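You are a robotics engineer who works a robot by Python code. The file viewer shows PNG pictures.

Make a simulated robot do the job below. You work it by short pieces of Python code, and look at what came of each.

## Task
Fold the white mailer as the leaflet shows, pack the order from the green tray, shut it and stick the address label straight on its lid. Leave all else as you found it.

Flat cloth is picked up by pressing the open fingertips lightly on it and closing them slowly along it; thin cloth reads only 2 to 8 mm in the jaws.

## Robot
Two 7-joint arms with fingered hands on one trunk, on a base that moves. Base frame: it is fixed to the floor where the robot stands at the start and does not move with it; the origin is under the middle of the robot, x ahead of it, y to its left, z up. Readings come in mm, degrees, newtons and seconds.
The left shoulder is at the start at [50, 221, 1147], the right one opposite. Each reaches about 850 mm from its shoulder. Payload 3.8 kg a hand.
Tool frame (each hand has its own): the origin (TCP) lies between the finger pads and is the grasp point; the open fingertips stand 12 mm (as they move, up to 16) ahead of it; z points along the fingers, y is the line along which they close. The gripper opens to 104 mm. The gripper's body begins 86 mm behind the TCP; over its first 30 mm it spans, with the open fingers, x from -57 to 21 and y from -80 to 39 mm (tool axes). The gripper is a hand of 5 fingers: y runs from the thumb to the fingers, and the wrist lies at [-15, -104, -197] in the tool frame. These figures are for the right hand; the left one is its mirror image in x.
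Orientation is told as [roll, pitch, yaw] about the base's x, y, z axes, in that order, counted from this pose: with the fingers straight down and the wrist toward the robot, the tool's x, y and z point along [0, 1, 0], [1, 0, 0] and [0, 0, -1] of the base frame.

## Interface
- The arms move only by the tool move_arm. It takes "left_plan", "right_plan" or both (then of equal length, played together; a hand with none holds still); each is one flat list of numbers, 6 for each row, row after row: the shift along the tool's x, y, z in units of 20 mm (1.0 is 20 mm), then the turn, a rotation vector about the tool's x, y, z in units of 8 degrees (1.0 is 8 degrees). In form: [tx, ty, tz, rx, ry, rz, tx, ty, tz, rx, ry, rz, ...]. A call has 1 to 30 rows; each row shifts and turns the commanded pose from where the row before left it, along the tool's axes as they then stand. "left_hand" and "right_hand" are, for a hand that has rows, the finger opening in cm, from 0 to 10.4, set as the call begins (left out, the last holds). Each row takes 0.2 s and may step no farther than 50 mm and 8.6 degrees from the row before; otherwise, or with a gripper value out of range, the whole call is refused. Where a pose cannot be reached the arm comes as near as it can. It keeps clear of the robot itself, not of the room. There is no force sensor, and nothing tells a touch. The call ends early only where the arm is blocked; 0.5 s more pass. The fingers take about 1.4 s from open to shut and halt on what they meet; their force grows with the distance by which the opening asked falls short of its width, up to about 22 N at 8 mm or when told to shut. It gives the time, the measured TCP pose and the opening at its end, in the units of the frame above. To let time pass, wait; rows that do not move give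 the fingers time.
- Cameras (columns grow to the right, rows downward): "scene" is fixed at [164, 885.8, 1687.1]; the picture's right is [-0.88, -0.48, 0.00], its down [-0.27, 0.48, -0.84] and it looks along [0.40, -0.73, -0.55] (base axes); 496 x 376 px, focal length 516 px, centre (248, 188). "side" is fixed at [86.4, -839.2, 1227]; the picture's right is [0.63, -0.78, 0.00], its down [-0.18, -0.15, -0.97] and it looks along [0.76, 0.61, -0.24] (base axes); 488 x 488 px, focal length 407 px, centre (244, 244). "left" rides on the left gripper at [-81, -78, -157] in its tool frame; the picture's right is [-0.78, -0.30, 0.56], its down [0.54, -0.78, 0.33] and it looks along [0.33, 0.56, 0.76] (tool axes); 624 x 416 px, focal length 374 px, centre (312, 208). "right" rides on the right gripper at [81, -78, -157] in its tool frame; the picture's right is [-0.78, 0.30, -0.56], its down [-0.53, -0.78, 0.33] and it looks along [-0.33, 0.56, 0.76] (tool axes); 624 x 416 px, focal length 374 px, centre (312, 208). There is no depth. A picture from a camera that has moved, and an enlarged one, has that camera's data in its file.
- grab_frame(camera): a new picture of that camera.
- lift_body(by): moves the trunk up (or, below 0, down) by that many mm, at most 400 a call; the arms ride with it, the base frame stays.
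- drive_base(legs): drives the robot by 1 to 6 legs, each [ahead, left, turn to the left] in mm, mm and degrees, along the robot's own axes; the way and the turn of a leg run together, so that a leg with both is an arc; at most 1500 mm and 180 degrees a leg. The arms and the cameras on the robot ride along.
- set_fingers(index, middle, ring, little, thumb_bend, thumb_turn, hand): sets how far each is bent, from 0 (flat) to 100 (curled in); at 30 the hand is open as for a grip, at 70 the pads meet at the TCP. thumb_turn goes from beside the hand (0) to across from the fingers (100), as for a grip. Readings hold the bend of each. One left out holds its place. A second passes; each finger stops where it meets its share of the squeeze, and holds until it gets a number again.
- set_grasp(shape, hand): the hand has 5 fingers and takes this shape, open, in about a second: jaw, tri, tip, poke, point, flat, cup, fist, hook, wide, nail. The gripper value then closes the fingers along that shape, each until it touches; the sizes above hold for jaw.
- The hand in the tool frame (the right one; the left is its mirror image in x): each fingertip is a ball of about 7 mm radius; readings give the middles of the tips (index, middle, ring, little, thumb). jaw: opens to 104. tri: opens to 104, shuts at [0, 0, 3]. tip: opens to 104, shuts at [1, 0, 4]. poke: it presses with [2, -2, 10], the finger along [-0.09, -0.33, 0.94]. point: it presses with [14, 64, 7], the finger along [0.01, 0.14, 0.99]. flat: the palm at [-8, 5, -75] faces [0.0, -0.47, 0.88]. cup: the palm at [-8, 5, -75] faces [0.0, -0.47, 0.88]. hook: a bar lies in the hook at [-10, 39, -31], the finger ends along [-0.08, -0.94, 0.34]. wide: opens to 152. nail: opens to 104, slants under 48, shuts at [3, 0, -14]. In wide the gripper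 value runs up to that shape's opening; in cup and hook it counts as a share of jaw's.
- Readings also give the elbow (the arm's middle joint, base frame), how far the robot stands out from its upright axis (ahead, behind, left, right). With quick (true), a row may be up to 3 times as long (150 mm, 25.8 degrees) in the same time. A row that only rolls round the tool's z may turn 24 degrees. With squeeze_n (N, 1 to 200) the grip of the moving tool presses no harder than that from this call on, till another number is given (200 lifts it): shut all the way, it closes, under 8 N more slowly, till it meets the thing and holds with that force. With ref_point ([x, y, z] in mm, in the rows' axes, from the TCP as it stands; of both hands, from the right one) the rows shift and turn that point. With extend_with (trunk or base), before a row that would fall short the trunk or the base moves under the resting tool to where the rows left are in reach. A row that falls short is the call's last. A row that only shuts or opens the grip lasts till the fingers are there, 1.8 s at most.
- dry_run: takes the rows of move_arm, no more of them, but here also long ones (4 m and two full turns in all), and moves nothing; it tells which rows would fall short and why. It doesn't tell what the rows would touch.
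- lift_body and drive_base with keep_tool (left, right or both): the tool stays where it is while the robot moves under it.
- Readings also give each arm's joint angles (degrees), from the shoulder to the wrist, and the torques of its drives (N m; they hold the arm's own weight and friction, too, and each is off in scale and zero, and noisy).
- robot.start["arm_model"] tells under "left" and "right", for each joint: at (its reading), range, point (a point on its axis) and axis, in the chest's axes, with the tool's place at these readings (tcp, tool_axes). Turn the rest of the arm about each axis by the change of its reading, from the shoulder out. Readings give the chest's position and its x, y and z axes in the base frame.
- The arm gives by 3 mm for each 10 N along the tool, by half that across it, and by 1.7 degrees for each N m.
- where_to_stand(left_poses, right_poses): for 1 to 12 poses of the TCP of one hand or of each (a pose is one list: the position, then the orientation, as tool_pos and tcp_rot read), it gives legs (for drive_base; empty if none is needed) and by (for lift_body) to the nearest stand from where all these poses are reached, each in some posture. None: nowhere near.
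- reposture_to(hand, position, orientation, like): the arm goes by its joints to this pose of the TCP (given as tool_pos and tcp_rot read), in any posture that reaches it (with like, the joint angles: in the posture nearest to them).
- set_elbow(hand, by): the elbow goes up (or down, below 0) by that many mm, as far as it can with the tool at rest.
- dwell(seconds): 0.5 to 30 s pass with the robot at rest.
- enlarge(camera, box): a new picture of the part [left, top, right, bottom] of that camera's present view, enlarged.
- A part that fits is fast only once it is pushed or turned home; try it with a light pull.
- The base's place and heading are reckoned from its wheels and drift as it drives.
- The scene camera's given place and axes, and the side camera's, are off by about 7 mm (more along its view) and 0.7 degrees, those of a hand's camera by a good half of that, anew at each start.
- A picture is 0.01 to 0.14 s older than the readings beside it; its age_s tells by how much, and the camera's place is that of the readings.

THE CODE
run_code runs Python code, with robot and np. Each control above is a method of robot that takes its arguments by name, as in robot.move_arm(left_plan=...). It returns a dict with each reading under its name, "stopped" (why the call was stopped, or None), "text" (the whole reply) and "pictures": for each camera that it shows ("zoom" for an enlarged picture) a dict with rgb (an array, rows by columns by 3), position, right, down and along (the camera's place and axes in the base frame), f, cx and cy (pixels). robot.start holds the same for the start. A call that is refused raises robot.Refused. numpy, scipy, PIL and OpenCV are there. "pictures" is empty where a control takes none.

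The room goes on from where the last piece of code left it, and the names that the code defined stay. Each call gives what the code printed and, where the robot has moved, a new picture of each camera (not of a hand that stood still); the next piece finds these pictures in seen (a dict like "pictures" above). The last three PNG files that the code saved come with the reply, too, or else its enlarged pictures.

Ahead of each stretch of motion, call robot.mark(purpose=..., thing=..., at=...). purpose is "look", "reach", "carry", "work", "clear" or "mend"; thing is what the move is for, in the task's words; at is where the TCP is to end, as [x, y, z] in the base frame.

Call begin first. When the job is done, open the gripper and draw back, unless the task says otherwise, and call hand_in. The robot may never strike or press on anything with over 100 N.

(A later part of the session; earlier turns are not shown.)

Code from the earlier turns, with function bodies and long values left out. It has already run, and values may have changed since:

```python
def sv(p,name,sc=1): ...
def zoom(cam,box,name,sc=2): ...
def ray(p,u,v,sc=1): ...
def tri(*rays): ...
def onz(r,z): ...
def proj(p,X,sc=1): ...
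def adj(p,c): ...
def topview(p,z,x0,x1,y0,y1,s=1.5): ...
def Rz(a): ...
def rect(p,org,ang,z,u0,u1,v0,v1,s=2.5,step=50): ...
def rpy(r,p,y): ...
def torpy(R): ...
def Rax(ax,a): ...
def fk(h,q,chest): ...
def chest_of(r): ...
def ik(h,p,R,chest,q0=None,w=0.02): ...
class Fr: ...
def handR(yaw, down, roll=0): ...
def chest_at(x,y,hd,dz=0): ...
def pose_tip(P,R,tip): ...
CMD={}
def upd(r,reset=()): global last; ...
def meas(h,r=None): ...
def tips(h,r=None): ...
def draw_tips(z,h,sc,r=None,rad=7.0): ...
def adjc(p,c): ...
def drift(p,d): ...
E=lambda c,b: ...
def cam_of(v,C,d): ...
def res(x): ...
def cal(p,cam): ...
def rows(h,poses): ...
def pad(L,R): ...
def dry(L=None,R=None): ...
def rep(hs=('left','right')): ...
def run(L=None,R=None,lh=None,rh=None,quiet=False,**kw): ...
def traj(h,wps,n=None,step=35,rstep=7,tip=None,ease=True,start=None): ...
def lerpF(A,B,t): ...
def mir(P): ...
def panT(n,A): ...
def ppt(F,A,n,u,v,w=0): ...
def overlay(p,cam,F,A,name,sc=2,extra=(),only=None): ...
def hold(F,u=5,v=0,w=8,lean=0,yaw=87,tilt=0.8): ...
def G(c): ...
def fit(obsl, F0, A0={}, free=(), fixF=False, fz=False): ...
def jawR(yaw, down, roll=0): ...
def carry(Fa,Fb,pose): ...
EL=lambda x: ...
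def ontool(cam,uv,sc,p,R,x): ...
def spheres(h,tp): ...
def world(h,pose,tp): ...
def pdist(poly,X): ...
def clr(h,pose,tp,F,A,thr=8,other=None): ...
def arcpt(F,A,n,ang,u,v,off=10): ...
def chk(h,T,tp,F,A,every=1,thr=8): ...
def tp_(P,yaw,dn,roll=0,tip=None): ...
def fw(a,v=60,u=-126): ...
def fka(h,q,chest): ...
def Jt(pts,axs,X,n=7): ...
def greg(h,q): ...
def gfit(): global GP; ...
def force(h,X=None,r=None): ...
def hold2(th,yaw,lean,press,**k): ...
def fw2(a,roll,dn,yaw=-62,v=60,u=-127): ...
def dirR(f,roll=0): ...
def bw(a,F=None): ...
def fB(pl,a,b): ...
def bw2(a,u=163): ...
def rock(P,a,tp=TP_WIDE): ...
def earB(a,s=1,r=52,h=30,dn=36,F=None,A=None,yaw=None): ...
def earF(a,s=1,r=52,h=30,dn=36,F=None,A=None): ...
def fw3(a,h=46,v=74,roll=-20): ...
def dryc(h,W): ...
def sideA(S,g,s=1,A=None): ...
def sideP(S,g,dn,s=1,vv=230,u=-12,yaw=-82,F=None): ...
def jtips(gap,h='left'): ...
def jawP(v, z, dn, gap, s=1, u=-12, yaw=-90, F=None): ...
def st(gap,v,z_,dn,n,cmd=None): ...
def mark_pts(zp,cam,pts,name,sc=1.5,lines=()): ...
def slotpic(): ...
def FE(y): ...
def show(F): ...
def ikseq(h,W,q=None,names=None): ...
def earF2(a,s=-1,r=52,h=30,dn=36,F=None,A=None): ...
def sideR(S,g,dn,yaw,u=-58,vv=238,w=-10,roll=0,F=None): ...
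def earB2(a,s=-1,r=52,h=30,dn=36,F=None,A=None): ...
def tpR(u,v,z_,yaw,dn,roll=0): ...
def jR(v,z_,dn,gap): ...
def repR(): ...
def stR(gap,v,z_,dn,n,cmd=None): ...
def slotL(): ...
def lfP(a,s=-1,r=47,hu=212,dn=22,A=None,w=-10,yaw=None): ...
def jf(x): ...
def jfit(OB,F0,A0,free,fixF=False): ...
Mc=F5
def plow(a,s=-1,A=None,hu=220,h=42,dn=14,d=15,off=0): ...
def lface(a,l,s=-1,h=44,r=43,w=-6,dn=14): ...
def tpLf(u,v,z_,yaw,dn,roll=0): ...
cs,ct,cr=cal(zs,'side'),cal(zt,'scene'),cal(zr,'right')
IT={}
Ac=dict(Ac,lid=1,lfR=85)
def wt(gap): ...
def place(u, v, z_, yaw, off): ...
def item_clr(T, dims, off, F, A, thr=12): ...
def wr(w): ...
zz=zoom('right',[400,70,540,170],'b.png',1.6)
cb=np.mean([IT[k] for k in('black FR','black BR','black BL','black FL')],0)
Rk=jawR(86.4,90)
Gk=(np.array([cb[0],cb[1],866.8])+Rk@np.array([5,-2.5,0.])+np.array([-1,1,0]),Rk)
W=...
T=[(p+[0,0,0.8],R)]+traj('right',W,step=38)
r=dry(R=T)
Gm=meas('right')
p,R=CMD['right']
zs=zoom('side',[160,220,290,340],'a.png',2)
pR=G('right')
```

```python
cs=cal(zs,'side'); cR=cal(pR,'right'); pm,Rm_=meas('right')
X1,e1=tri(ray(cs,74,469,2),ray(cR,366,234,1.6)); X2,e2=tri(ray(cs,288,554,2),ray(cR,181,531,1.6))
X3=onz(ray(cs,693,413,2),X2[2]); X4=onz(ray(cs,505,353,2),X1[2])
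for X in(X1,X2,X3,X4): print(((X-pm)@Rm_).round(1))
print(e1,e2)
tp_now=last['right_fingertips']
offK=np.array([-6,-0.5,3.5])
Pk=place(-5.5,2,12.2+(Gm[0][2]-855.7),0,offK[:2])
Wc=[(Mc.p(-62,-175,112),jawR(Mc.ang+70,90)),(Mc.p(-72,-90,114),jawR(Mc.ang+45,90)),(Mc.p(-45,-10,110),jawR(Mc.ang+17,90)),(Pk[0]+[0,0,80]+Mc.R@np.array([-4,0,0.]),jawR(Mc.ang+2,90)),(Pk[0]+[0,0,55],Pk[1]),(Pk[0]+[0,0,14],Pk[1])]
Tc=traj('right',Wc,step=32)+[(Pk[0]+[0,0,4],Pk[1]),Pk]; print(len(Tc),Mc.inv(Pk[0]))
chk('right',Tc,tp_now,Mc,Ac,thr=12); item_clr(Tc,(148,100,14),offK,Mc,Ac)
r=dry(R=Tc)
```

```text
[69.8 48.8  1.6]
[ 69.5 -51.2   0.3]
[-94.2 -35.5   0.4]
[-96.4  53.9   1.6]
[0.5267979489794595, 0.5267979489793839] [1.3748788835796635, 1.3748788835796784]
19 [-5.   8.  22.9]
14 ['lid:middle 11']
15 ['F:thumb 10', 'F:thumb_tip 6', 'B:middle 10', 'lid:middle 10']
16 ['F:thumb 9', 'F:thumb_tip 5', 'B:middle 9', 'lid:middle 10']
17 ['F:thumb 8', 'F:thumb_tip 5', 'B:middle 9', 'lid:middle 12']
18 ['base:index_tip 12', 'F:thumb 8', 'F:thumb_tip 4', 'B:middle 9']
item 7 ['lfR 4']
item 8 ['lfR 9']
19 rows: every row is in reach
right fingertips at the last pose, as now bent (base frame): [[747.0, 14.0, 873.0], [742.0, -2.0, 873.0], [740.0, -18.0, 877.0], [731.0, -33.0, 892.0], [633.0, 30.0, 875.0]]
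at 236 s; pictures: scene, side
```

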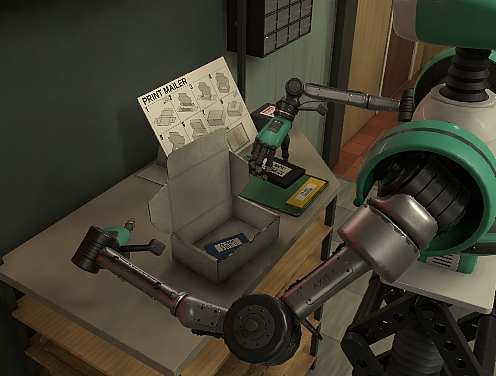

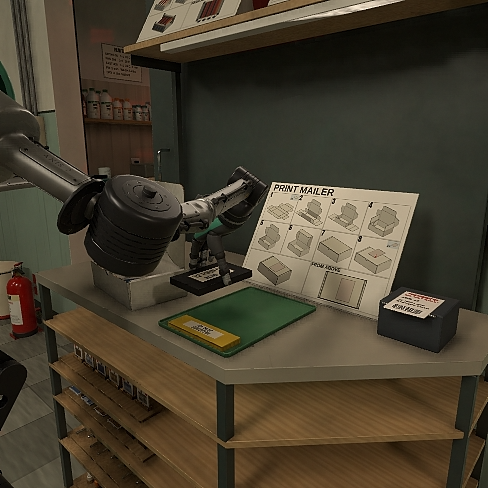

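```python
Pk=place(-5,2,12.2+(Gm[0][2]-855.7),0,offK[:2])
Wc=[(Mc.p(-74,-178,112),jawR(Mc.ang+70,90)),(Mc.p(-88,-88,114),jawR(Mc.ang+45,90)),(Mc.p(-55,-5,110),jawR(Mc.ang+17,90)),(Pk[0]+[0,0,78]+Mc.R@np.array([-4,0,0.]),jawR(Mc.ang+1,90)),(Pk[0]+[0,0,62]+Mc.R@np.array([-1,0,0.]),Pk[1])]
Tc=traj('right',Wc,step=32); print(len(Tc))
chk('right',Tc,tp_now,Mc,Ac,thr=12); item_clr(Tc,(148,100,14),offK,Mc,Ac,14)
r=dry(R=Tc)
if 'every row' in r['text']:
    run(R=Tc); print(force('right'),Mc.inv(tips('right')).round(0),last['right_finger_gap'])
    z2=zoom('scene',[160,150,300,290],'c.png',2)
    zs=zoom('side',[80,200,210,330],'a.png',2)
```

```text
16
15 ['lid:middle 11']
16 rows: every row is in reach
right fingertips at the last pose, as now bent (base frame): [[747.0, 14.0, 935.0], [742.0, -2.0, 935.0], [740.0, -18.0, 939.0], [731.0, -33.0, 954.0], [633.0, 30.0, 937.0]]
t 239.7 chest [205.1, 8.4, 1283.7]
right pos [691.   19.9 938.7] rpy [  0.2  -0.1 -11. ] err [0.5 1.3 0.8] [ 0.2 -0.1 -0.2] gap 96.8 
   q [29.4, 8.5, -49.1, 102.2, -5.7, -95.5, 59.4] tq [8.93, -0.65, 7.57, 6.61, -0.51, 0.65, 0.05] elb [401.5, -232.0, 1034.9] 
   tips [[5.3, 56.6, 4.4], [-10.7, 54.1, 3.9], [-27.5, 55.1, -0.2], [-42.8, 49.4, -15.3], [0.3, -57.9, 1.0]]
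[1.3 0.6 0.4] [[ 51.  14.  81.]
 [ 49.  -2.  82.]
 [ 50. -18.  86.]
 [ 44. -34. 101.]
 [-63.  10.  85.]] 96.8
at 240 s; pictures: scene, right, side, c.png, a.png
```

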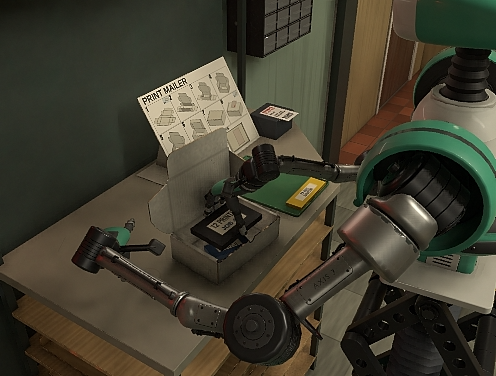

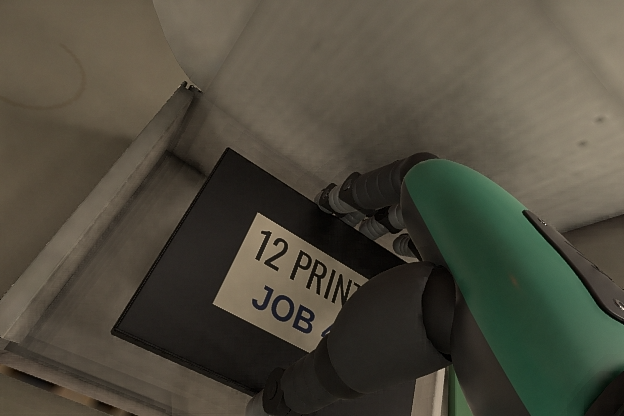

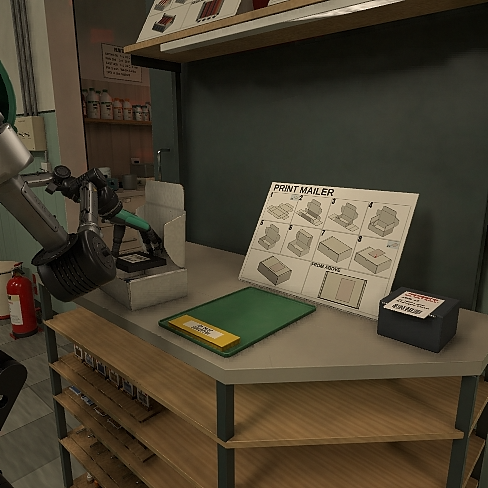

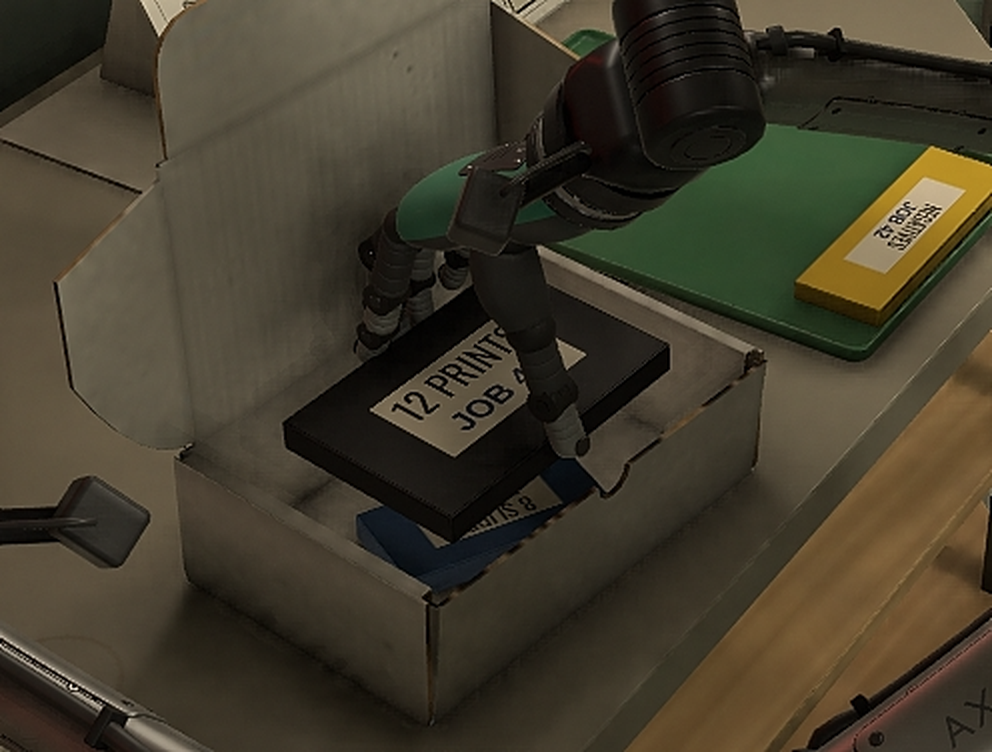

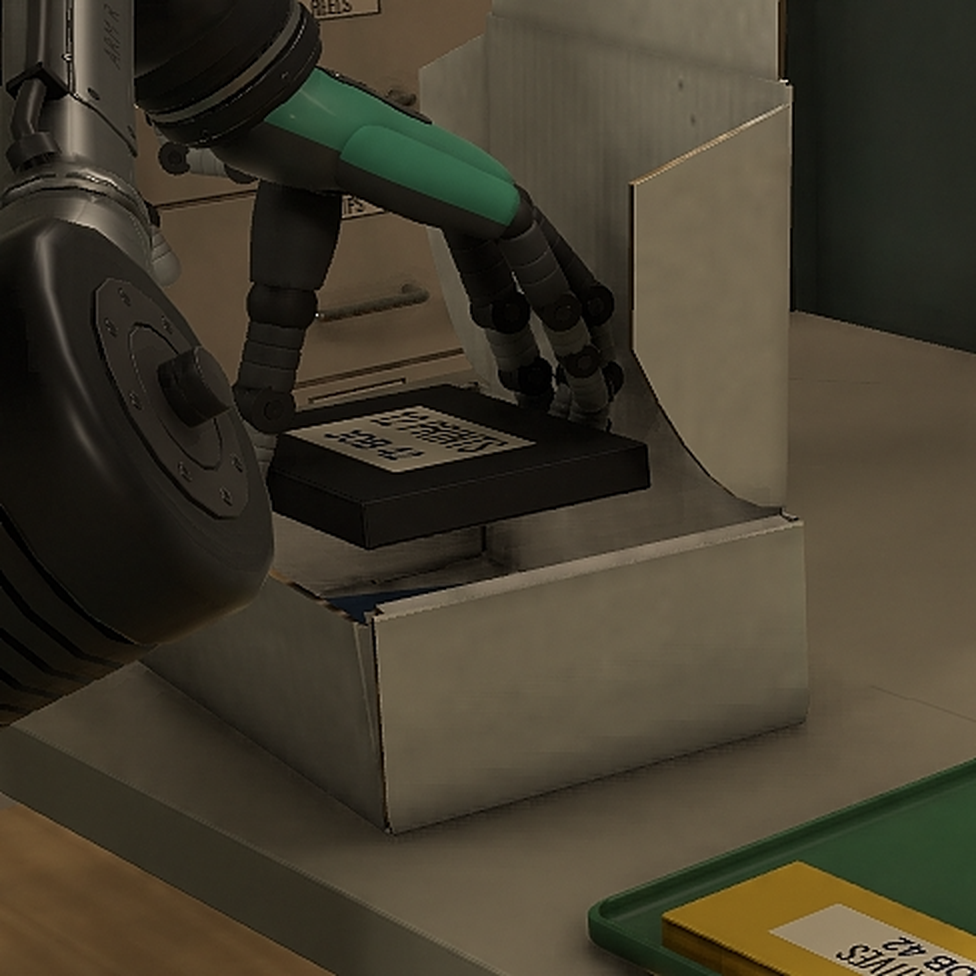

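```python
Pk=place(-4.5,2,12.2+(Gm[0][2]-855.7),0,offK[:2])
T=traj('right',[(Pk[0]+[0,0,10],Pk[1])],n=3,ease=False)+[(Pk[0]+[0,0,2],Pk[1]),(Pk[0]-[0,0,1],Pk[1])]
run(R=T); print(force('right'),Mc.inv(tips('right')).round(0),last['right_finger_gap'])
pR=G('right'); overlay(pR,'right',Mc,Ac,'a.png',1.6,only=['base','F','B','lid','IL','lfL','SL'])
```

```text
t 241.0 chest [203.3, 5.6, 1284.2]
right pos [694.2  17.6 882.2] rpy [  0.5  -0.2 -11. ] err [ 2.2 -0.7  7.3] [ 0.5 -0.3 -0.2] gap 100.7 
   q [26.7, 9.5, -51.2, 95.7, -7.4, -86.6, 62.8] tq [5.17, 0.5, 4.52, 2.78, 0.39, -0.18, -0.2] elb [388.1, -232.5, 1025.0] 
   tips [[5.3, 56.6, 4.4], [-10.7, 54.1, 3.9], [-27.9, 55.0, -0.1], [-42.8, 49.4, -15.3], [-0.9, -57.8, 2.4]]
[-0.2  0.  -9. ] [[ 55.  13.  25.]
 [ 52.  -3.  25.]
 [ 53. -20.  29.]
 [ 47. -35.  44.]
 [-59.   7.  27.]] 100.7
at 241 s; pictures: scene, right, side, a.png
```

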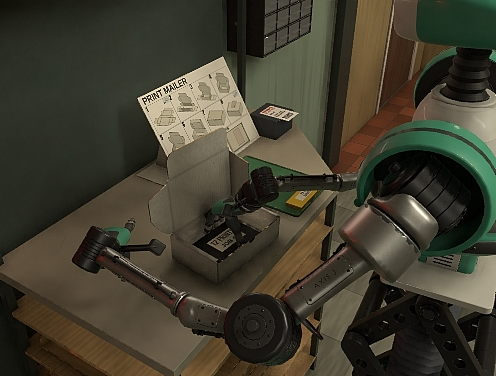

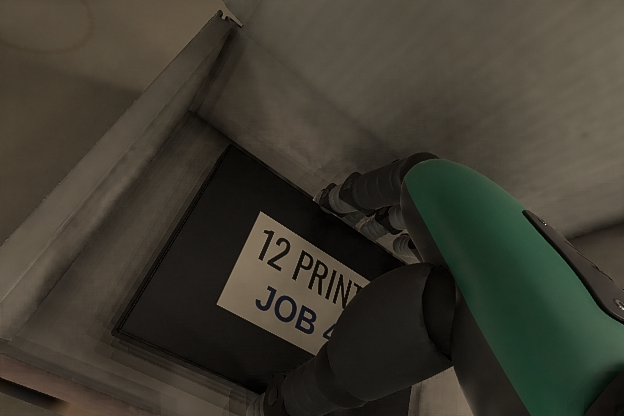

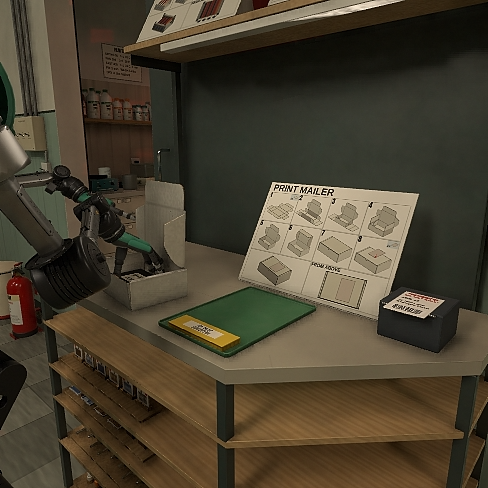

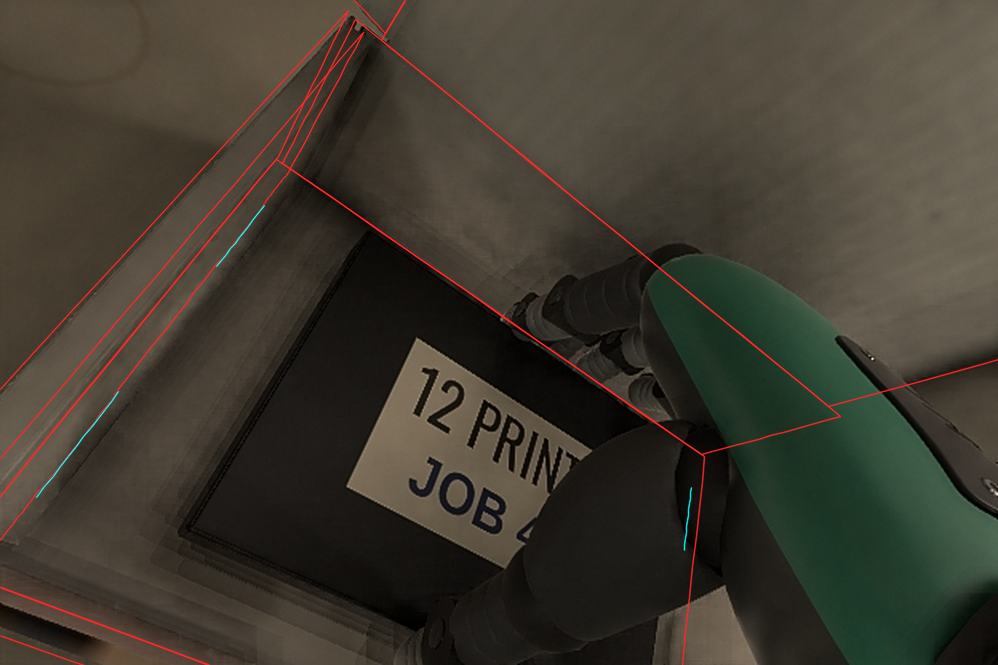

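```python
for px in((1040,392),(900,545),(765,690)): print(onz(ray(ct,*px,2.2),860.7).round(1))
cy=np.mean([IT[k] for k in('yel FL','yel FR','yel BR','yel BL')],0); Ry=jawR(-3.3,90); Fy=Fr(cy[0],cy[1],-3.3); print(cy)
p,R=CMD['right']
def yp(du,z_): return (np.array([*Fy.p(du,6,0)[:2],z_]),Ry)
W=[(p+[0,0,30],R),(Mc.p(-10,8,92),R),(Mc.p(-52,-20,108),jawR(-9,90)),(Mc.p(-68,-115,104),jawR(-7,90)),(np.array([612.,-225,940]),jawR(-4,90)),yp(0,905)]
T=[(p+[0,0,4],R),(p+[0,0,6],R)]+traj('right',W,step=38,start=(p+[0,0,6],R)); print(len(T))
chk('right',T[3:],wt(107),Mc,Ac,thr=10)
robot.mark(purpose='reach',thing='yellow negatives sleeve on the green tray',at=[float(a) for a in yp(10,866)[0]])
r=dry(R=T)
if 'every row' in r['text']:
    run(R=T[:6],rh=10.7,quiet=True); run(R=T[6:],rh=6.8); print(tips('right').round(0),last['right_finger_gap'])
    zt=zoom('scene',[160,140,333,290],'c.png',2)
    pR=G('right'); sv(pR,'a.png',1.6)
```

```text
[ 576.3 -382.7  860.7]
[ 580.9 -289.9  860.7]
[ 585.4 -208.8  860.7]
[ 612.9 -303.4  865.7]
15
0 ['F:thumb_tip 10', 'lid:middle 10']
15 rows: every row is in reach
right fingertips at the last pose, as now bent (base frame): [[669.0, -295.0, 902.0], [666.0, -312.0, 902.0], [666.0, -329.0, 906.0], [659.0, -343.0, 921.0], [555.0, -295.0, 904.0]]
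t 245.3 chest [205.0, 7.0, 1284.3]
right pos [ 613.2 -298.3  906.7] rpy [ 0.5 -0.1 -3.6] err [ 0.  -0.9  1.7] [ 0.5 -0.1 -0.3] gap 69.2 
   q [-23.3, 66.3, -1.8, 127.6, 27.9, -55.4, 50.3] tq [4.53, 7.61, 11.22, 3.93, -0.27, 0.36, 0.03] elb [233.7, -480.0, 1162.5] 
   tips [[5.9, 41.0, 3.6], [-11.7, 41.2, 3.5], [-27.7, 42.2, -0.2], [-43.9, 44.3, -13.2], [0.0, -42.7, 2.8]]
[[ 654. -295.  903.]
 [ 654. -313.  903.]
 [ 654. -329.  907.]
 [ 655. -345.  920.]
 [ 571. -296.  904.]] 69.2
at 245 s; pictures: scene, right, side, c.png, a.png
```

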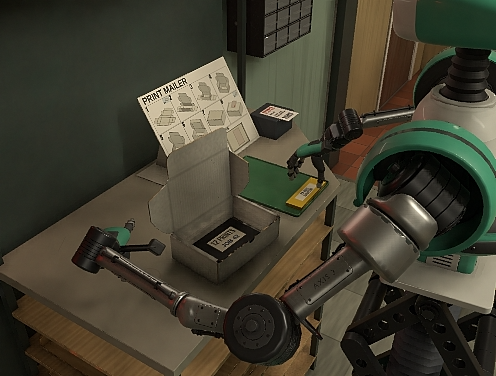

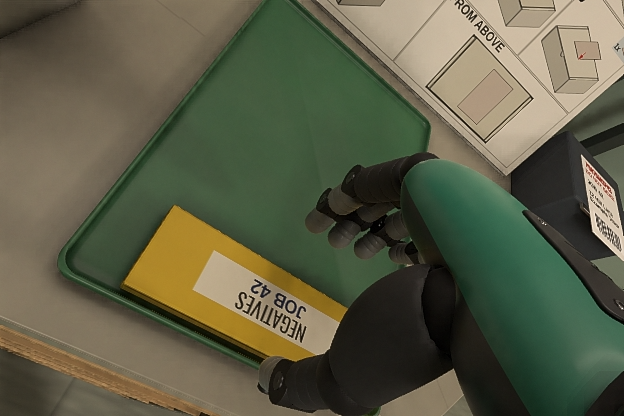

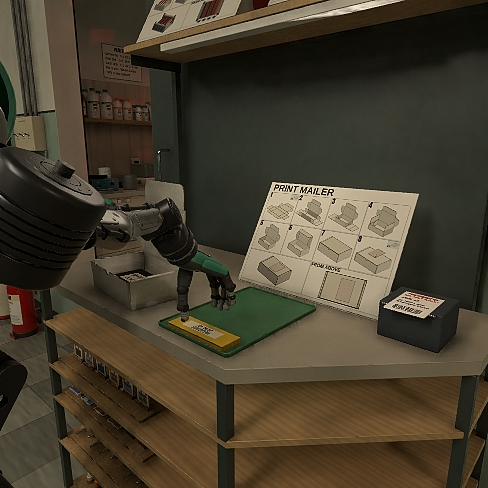

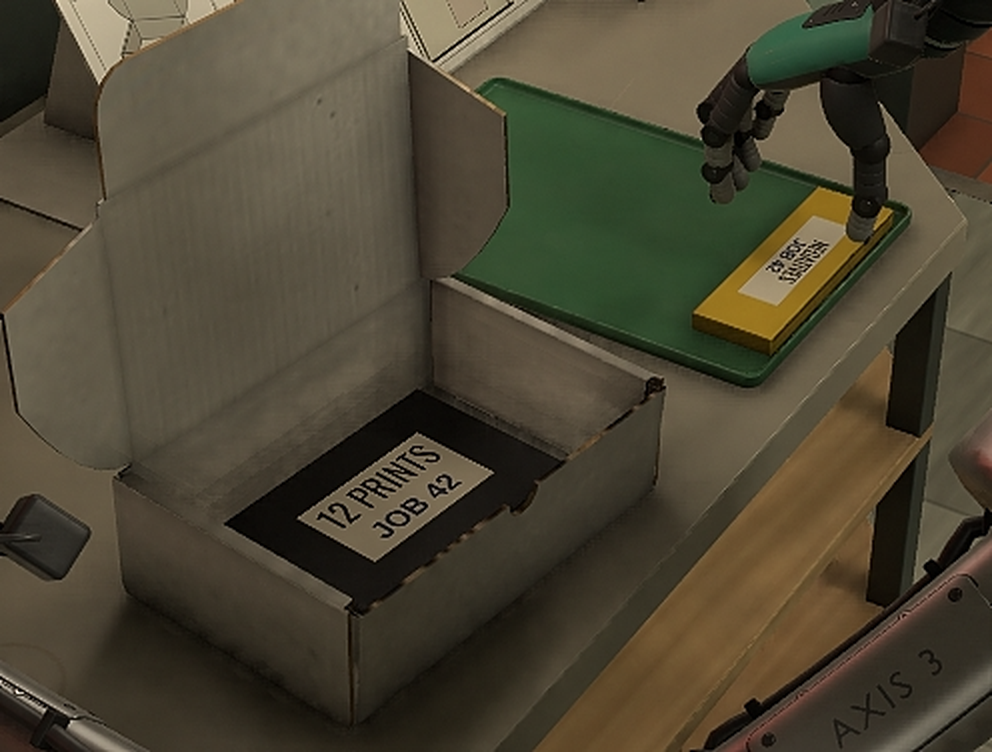

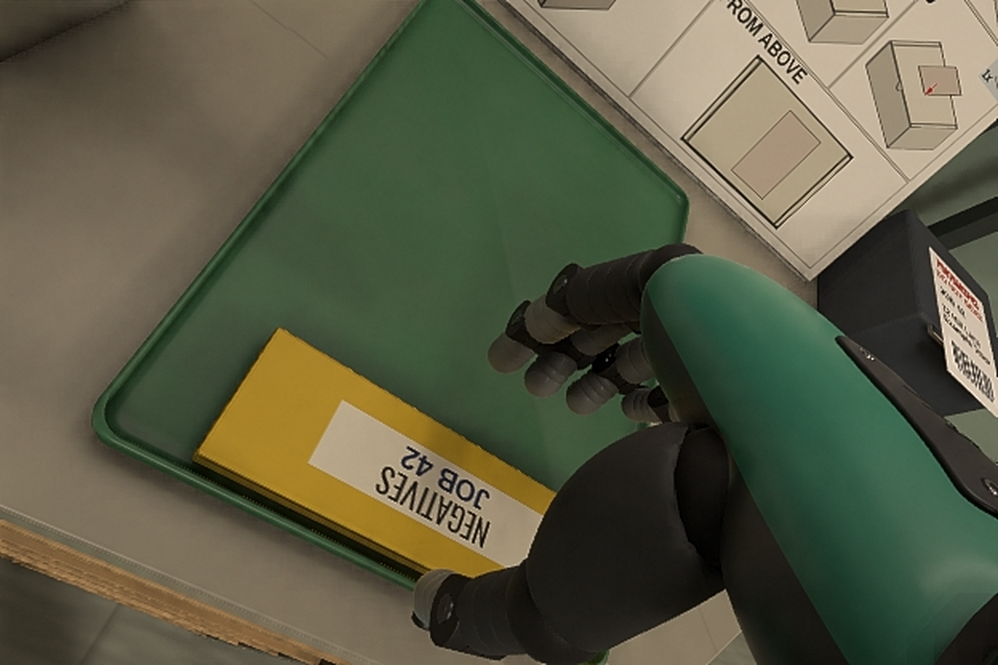

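```python
T=[yp(2,896),yp(5,880),yp(6,871.5),yp(10,870.2),yp(17,870.2),yp(23,870.2),yp(23,867.5),yp(22.5,865.3)]
run(R=T,quiet=True); print(last['t'],tips('right').round(1),force('right'))
zs=zoom('side',[160,285,260,365],'a.png',2)
pR=G('right'); sv(pR,'b.png',1.6)
```

```text
247.2 [[ 677.5 -295.4  863.7]
 [ 676.6 -312.9  863.7]
 [ 676.6 -329.   867.3]
 [ 677.6 -345.4  880.2]
 [ 593.6 -296.   864.3]] [0.5 0.5 1.4]
at 247 s; pictures: scene, right, side, a.png, b.png
```

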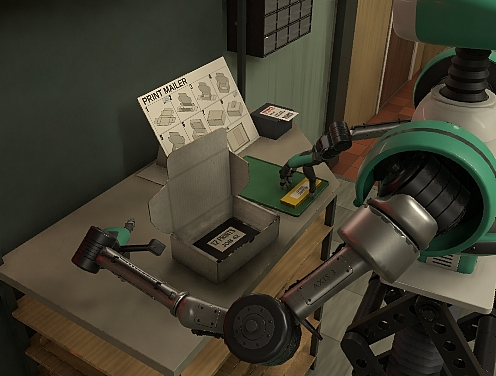

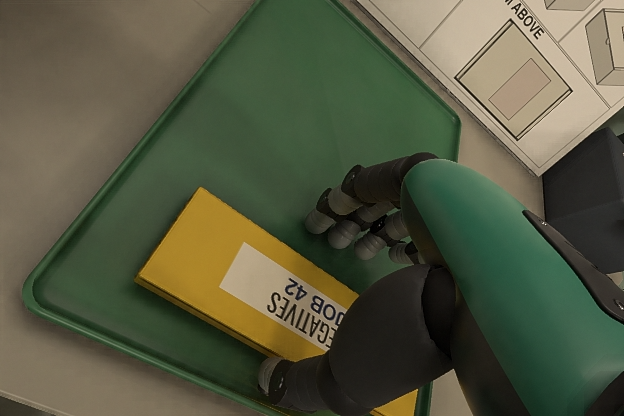

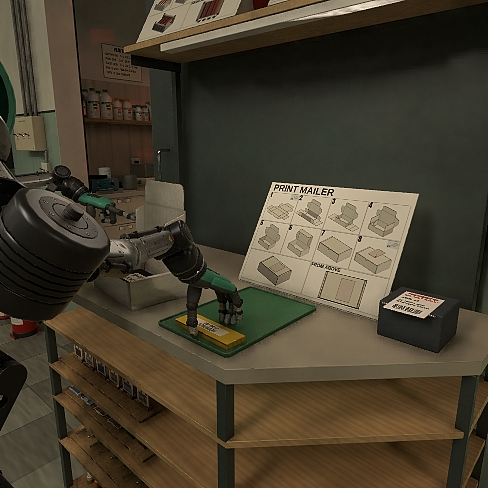

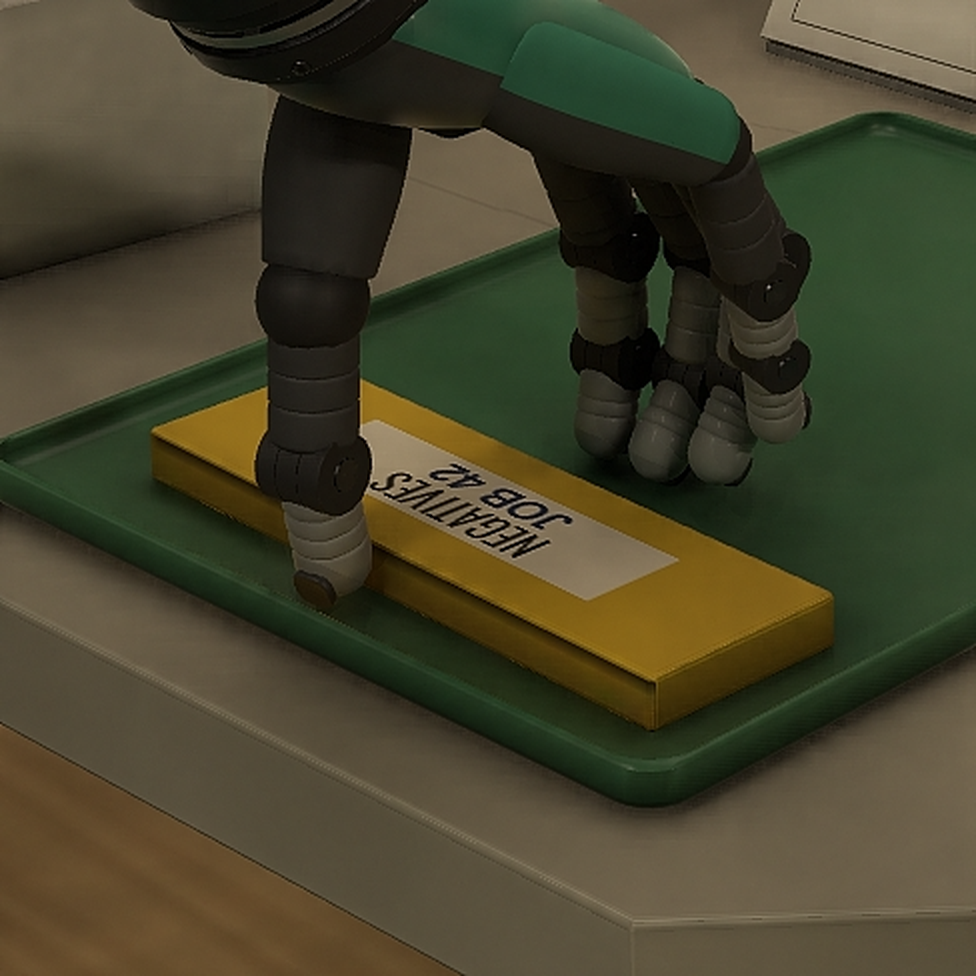

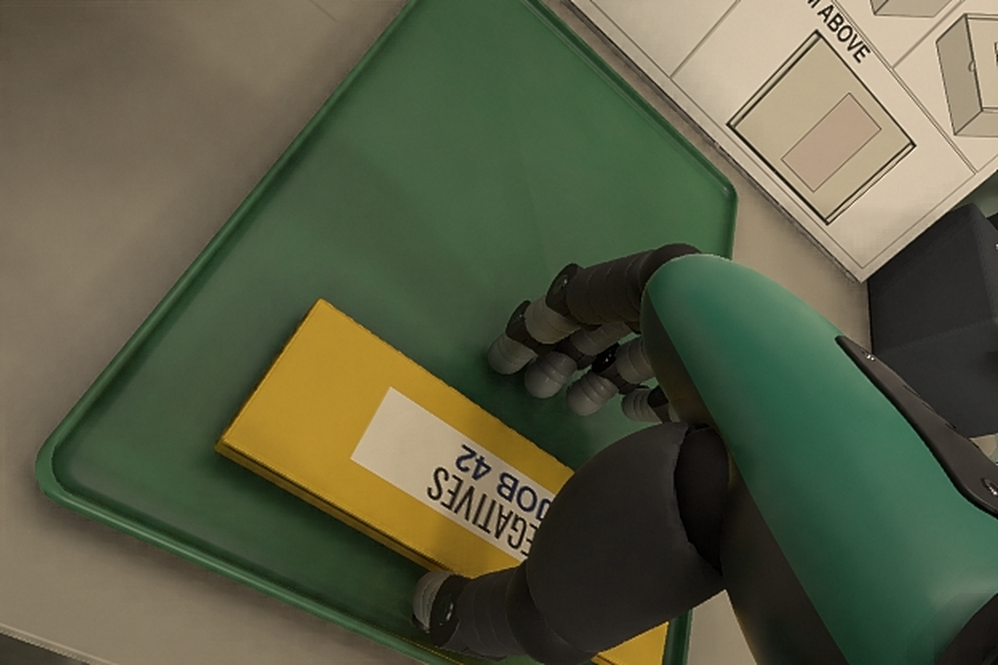

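```python
run(R=[yp(19,864.6),yp(15.5,864.2),yp(15,864.2)],rh=3.8,squeeze_n=12,quiet=True)
print(last['t'],tips('right').round(1),last['right_finger_gap'],force('right'))
Gm=meas('right'); print(Gm[0])
assert 42<last['right_finger_gap']<54
offY=np.array([-6,0,3.]); tp_now=last['right_fingertips']
Py=place(-12,2,26.6+(Gm[0][2]-855.7),0,offY[:2])
robot.mark(purpose='carry',thing='yellow negatives sleeve',at=[float(a) for a in Py[0]])
p,R=CMD['right']
Wc=[(p+[0,0,28],R),(np.array([626.,-262,930]),jawR(-4,90)),(Mc.p(-48,-170,106),jawR(-6,90)),(Mc.p(-44,-75,108),jawR(-9,90)),(Mc.p(-24,-2,100),jawR(Mc.ang,90)),(Py[0]+[0,0,40],Py[1]),(Py[0]+[0,0,14],Py[1])]
Tc=traj('right',Wc,step=34); print(len(Tc))
chk('right',Tc[3:],tp_now,Mc,Ac,thr=12); item_clr(Tc,(160,49,10),offY,Mc,Ac,14)
r=dry(R=Tc)
```

```text
248.3 [[ 657.2 -294.1  861.4]
 [ 655.7 -311.   861.5]
 [ 652.2 -328.4  865.5]
 [ 650.9 -342.9  877.5]
 [ 595.5 -295.7  862.5]] 44.3 [ 0.3  0.5 -1.9]
[ 627.7 -297.9  865.7]
14
4 ['lfR:index 12']
5 ['lfR:middle 7', 'lfR:ring 7']
14 rows: every row is in reach
right fingertips at the last pose, as now bent (base frame): [[714.0, 20.0, 901.0], [711.0, 3.0, 901.0], [706.0, -13.0, 905.0], [702.0, -27.0, 917.0], [653.0, 26.0, 902.0]]
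at 248 s; pictures: scene, right, side
```

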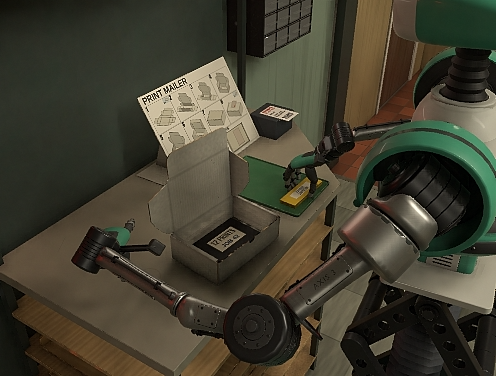

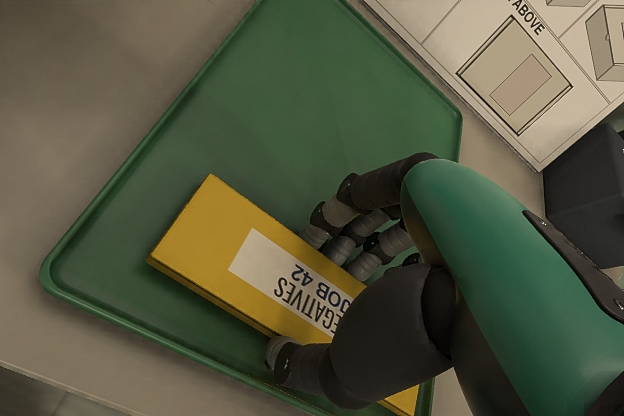

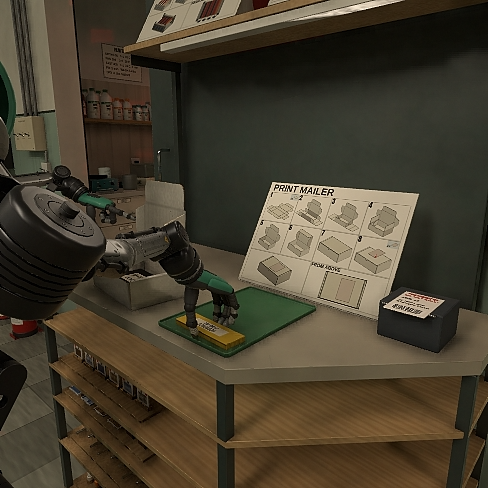

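```python
Wc=[(p+[0,0,28],R),(np.array([622.,-262,930]),jawR(-4,90)),(Mc.p(-57,-170,106),jawR(-6,90)),(Mc.p(-55,-75,108),jawR(-9,90)),(Mc.p(-26,0,100),jawR(Mc.ang,90)),(Py[0]+[0,0,40],Py[1]),(Py[0]+[0,0,14],Py[1])]
Tc=traj('right',Wc,step=34)
chk('right',Tc[3:],tp_now,Mc,Ac,thr=12); r=dry(R=Tc)
if 'every row' in r['text']:
    run(R=Tc); print(force('right'),Mc.inv(tips('right')).round(0),last['right_finger_gap'])
    z2=zoom('scene',[160,150,300,290],'c.png',2)
    pR=G('right'); overlay(pR,'right',Mc,Ac,'a.png',1.6,only=['base','F','B','lid','IL','lfL','SL'])
```

```text
14 rows: every row is in reach
right fingertips at the last pose, as now bent (base frame): [[714.0, 20.0, 901.0], [711.0, 4.0, 901.0], [706.0, -13.0, 905.0], [702.0, -27.0, 917.0], [653.0, 26.0, 902.0]]
t 251.6 chest [204.8, 7.2, 1284.7]
right pos [684.6  19.  905. ] rpy [  0.2   0.  -10.6] err [ 0.5 -0.8  1.4] [ 0.2 -0.   0.2] gap 43.0 
   q [27.6, 10.3, -51.9, 100.1, -6.2, -91.2, 62.5] tq [8.51, -0.25, 7.59, 6.03, -0.4, 0.47, -0.01] elb [393.7, -238.6, 1028.6] 
   tips [[5.6, 29.2, 4.4], [-11.1, 27.8, 4.0], [-28.9, 26.4, 0.1], [-43.2, 24.2, -12.6], [1.6, -31.0, 3.1]]
[ 1.1  0.3 -0.8] [[ 18.  13.  48.]
 [ 16.  -4.  48.]
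 [ 15. -22.  52.]
 [ 13. -36.  64.]
 [-42.   9.  49.]] 43.0
at 252 s; pictures: scene, right, side, c.png, a.png
```

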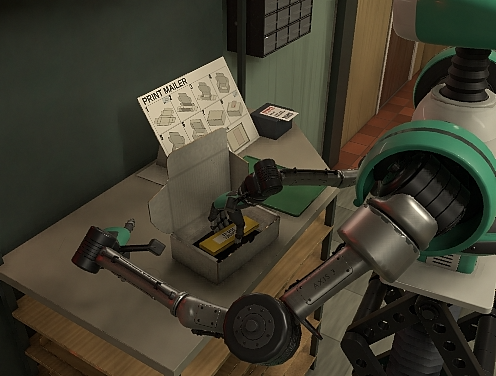

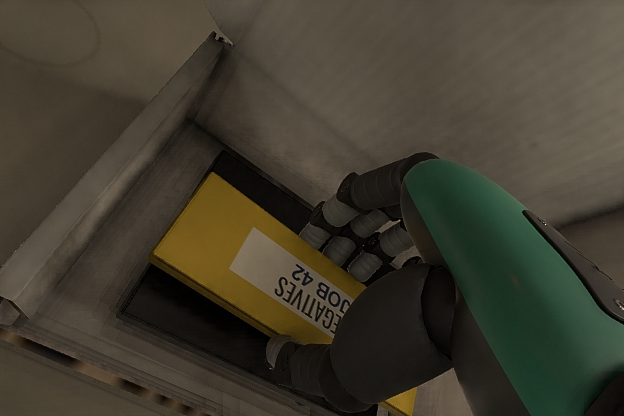

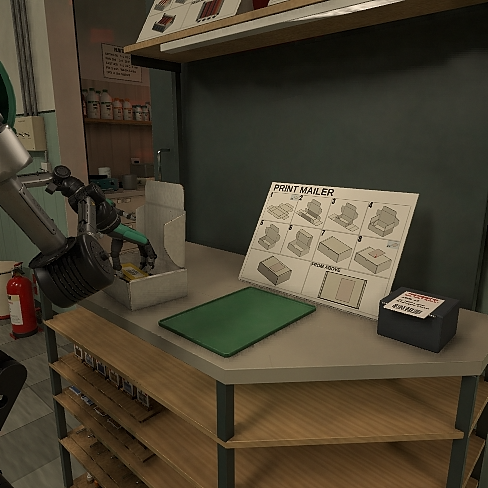

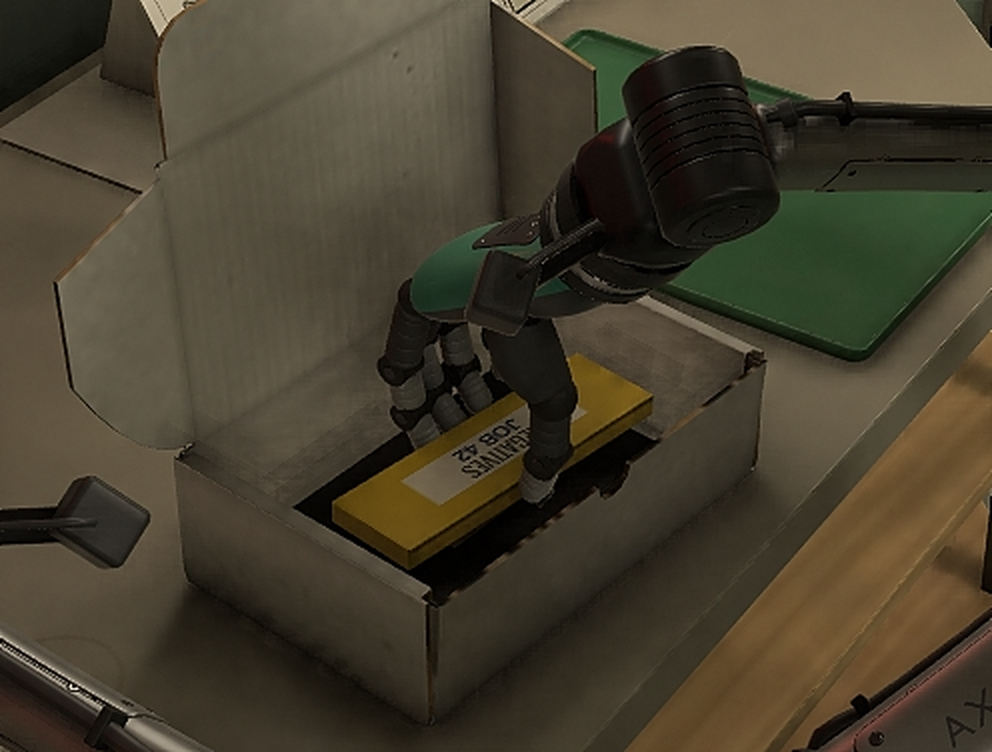

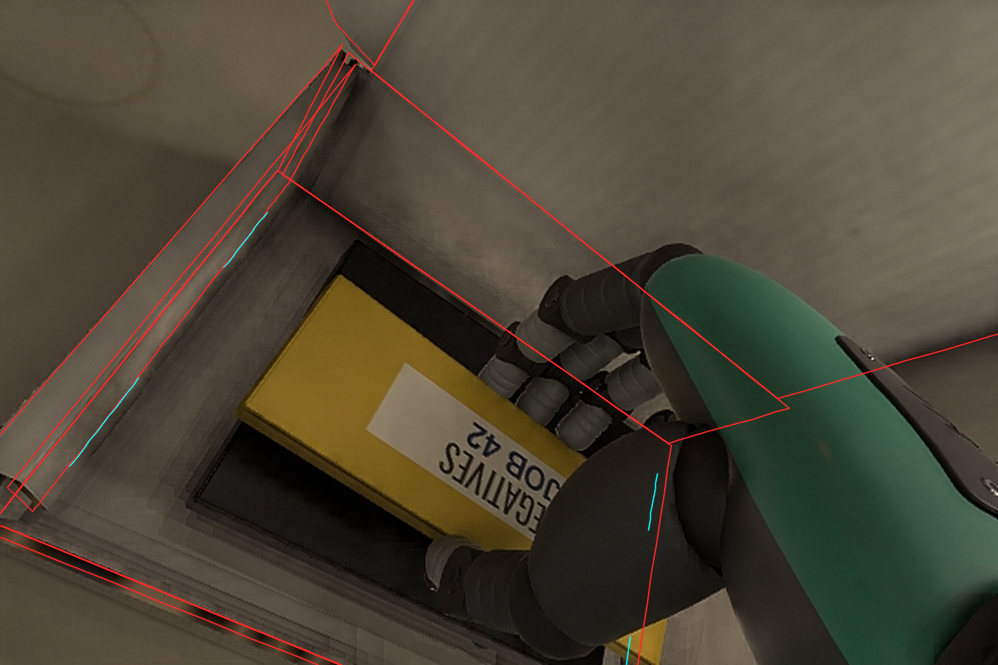

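```python
cR=cal(pR,'right')
for px,zz in(((357,241),26.5),((190,503),26.5),((340,275),52),((243,405),52)): print(Mc.inv(onz(ray(cR,*px,1.6),853+zz)).round(1))
Py=place(-10,1,26.6+(Gm[0][2]-855.7)-1,4,offY[:2])
run(R=traj('right',[Py],n=3),quiet=True); print(force('right'),Mc.inv(tips('right')).round(0))
```

```text
[47.9 77.6 26.5]
[-54.6  78.4  26.5]
[15.5 78.6 52. ]
[-33.  82.  52.]
[ 0.5 -0.4 -8.1] [[ 18.  16.  38.]
 [ 18.  -1.  39.]
 [ 18. -17.  42.]
 [ 16. -33.  55.]
 [-42.   6.  39.]]
at 253 s; pictures: scene, right, side
```

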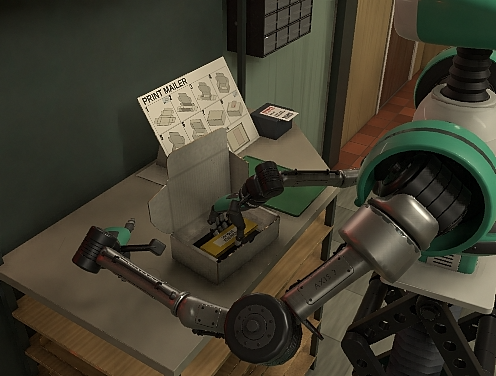

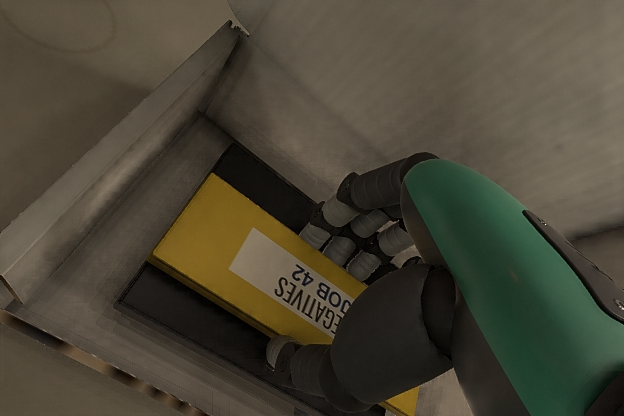

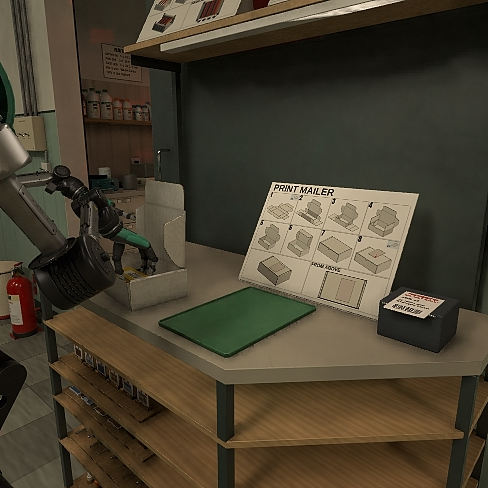

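```python
Ac=dict(Ac,lid=1,lfL=1)
p,R=CMD['right']
TRh=[(p-[0,0,1],R),(p-[0,0,3],R),(p-[0,0,5.5],R),(p-[0,0,7],R)]
W0=[plow(1,1,h=47,off=9)]
Ta=traj('left',W0,n=4)
robot.mark(purpose='reach',thing='left side flap of the lid',at=[float(a) for a in Ta[-1][0]])
run(L=Ta,R=TRh,rh=5.9,squeeze_n=200,quiet=True)
print(force('right'),Mc.inv(tips('right')).round(0),Mc.inv(tips('left')[0]),last['left_bend'])
pL=G('left'); overlay(pL,'left',Mc,Ac,'b.png',1.6,extra=[tips('left')[0]])
z2=zoom('scene',[110,130,300,290],'c.png',2); overlay(z2,'scene',Mc,Ac,'c.png',2,extra=[tips('left')[0]])
```

```text
[ -3.7  -1.  -17.9] [[ 30.  17.  38.]
 [ 31.  -1.  38.]
 [ 33. -17.  40.]
 [ 35. -32.  53.]
 [-43.   6.  39.]] [103.8 163.9 146.1] [0.0, 100.0, 100.0, 100.0, 58.0, 100.0]
at 255 s; pictures: scene, right, left, side, b.png, c.png
```

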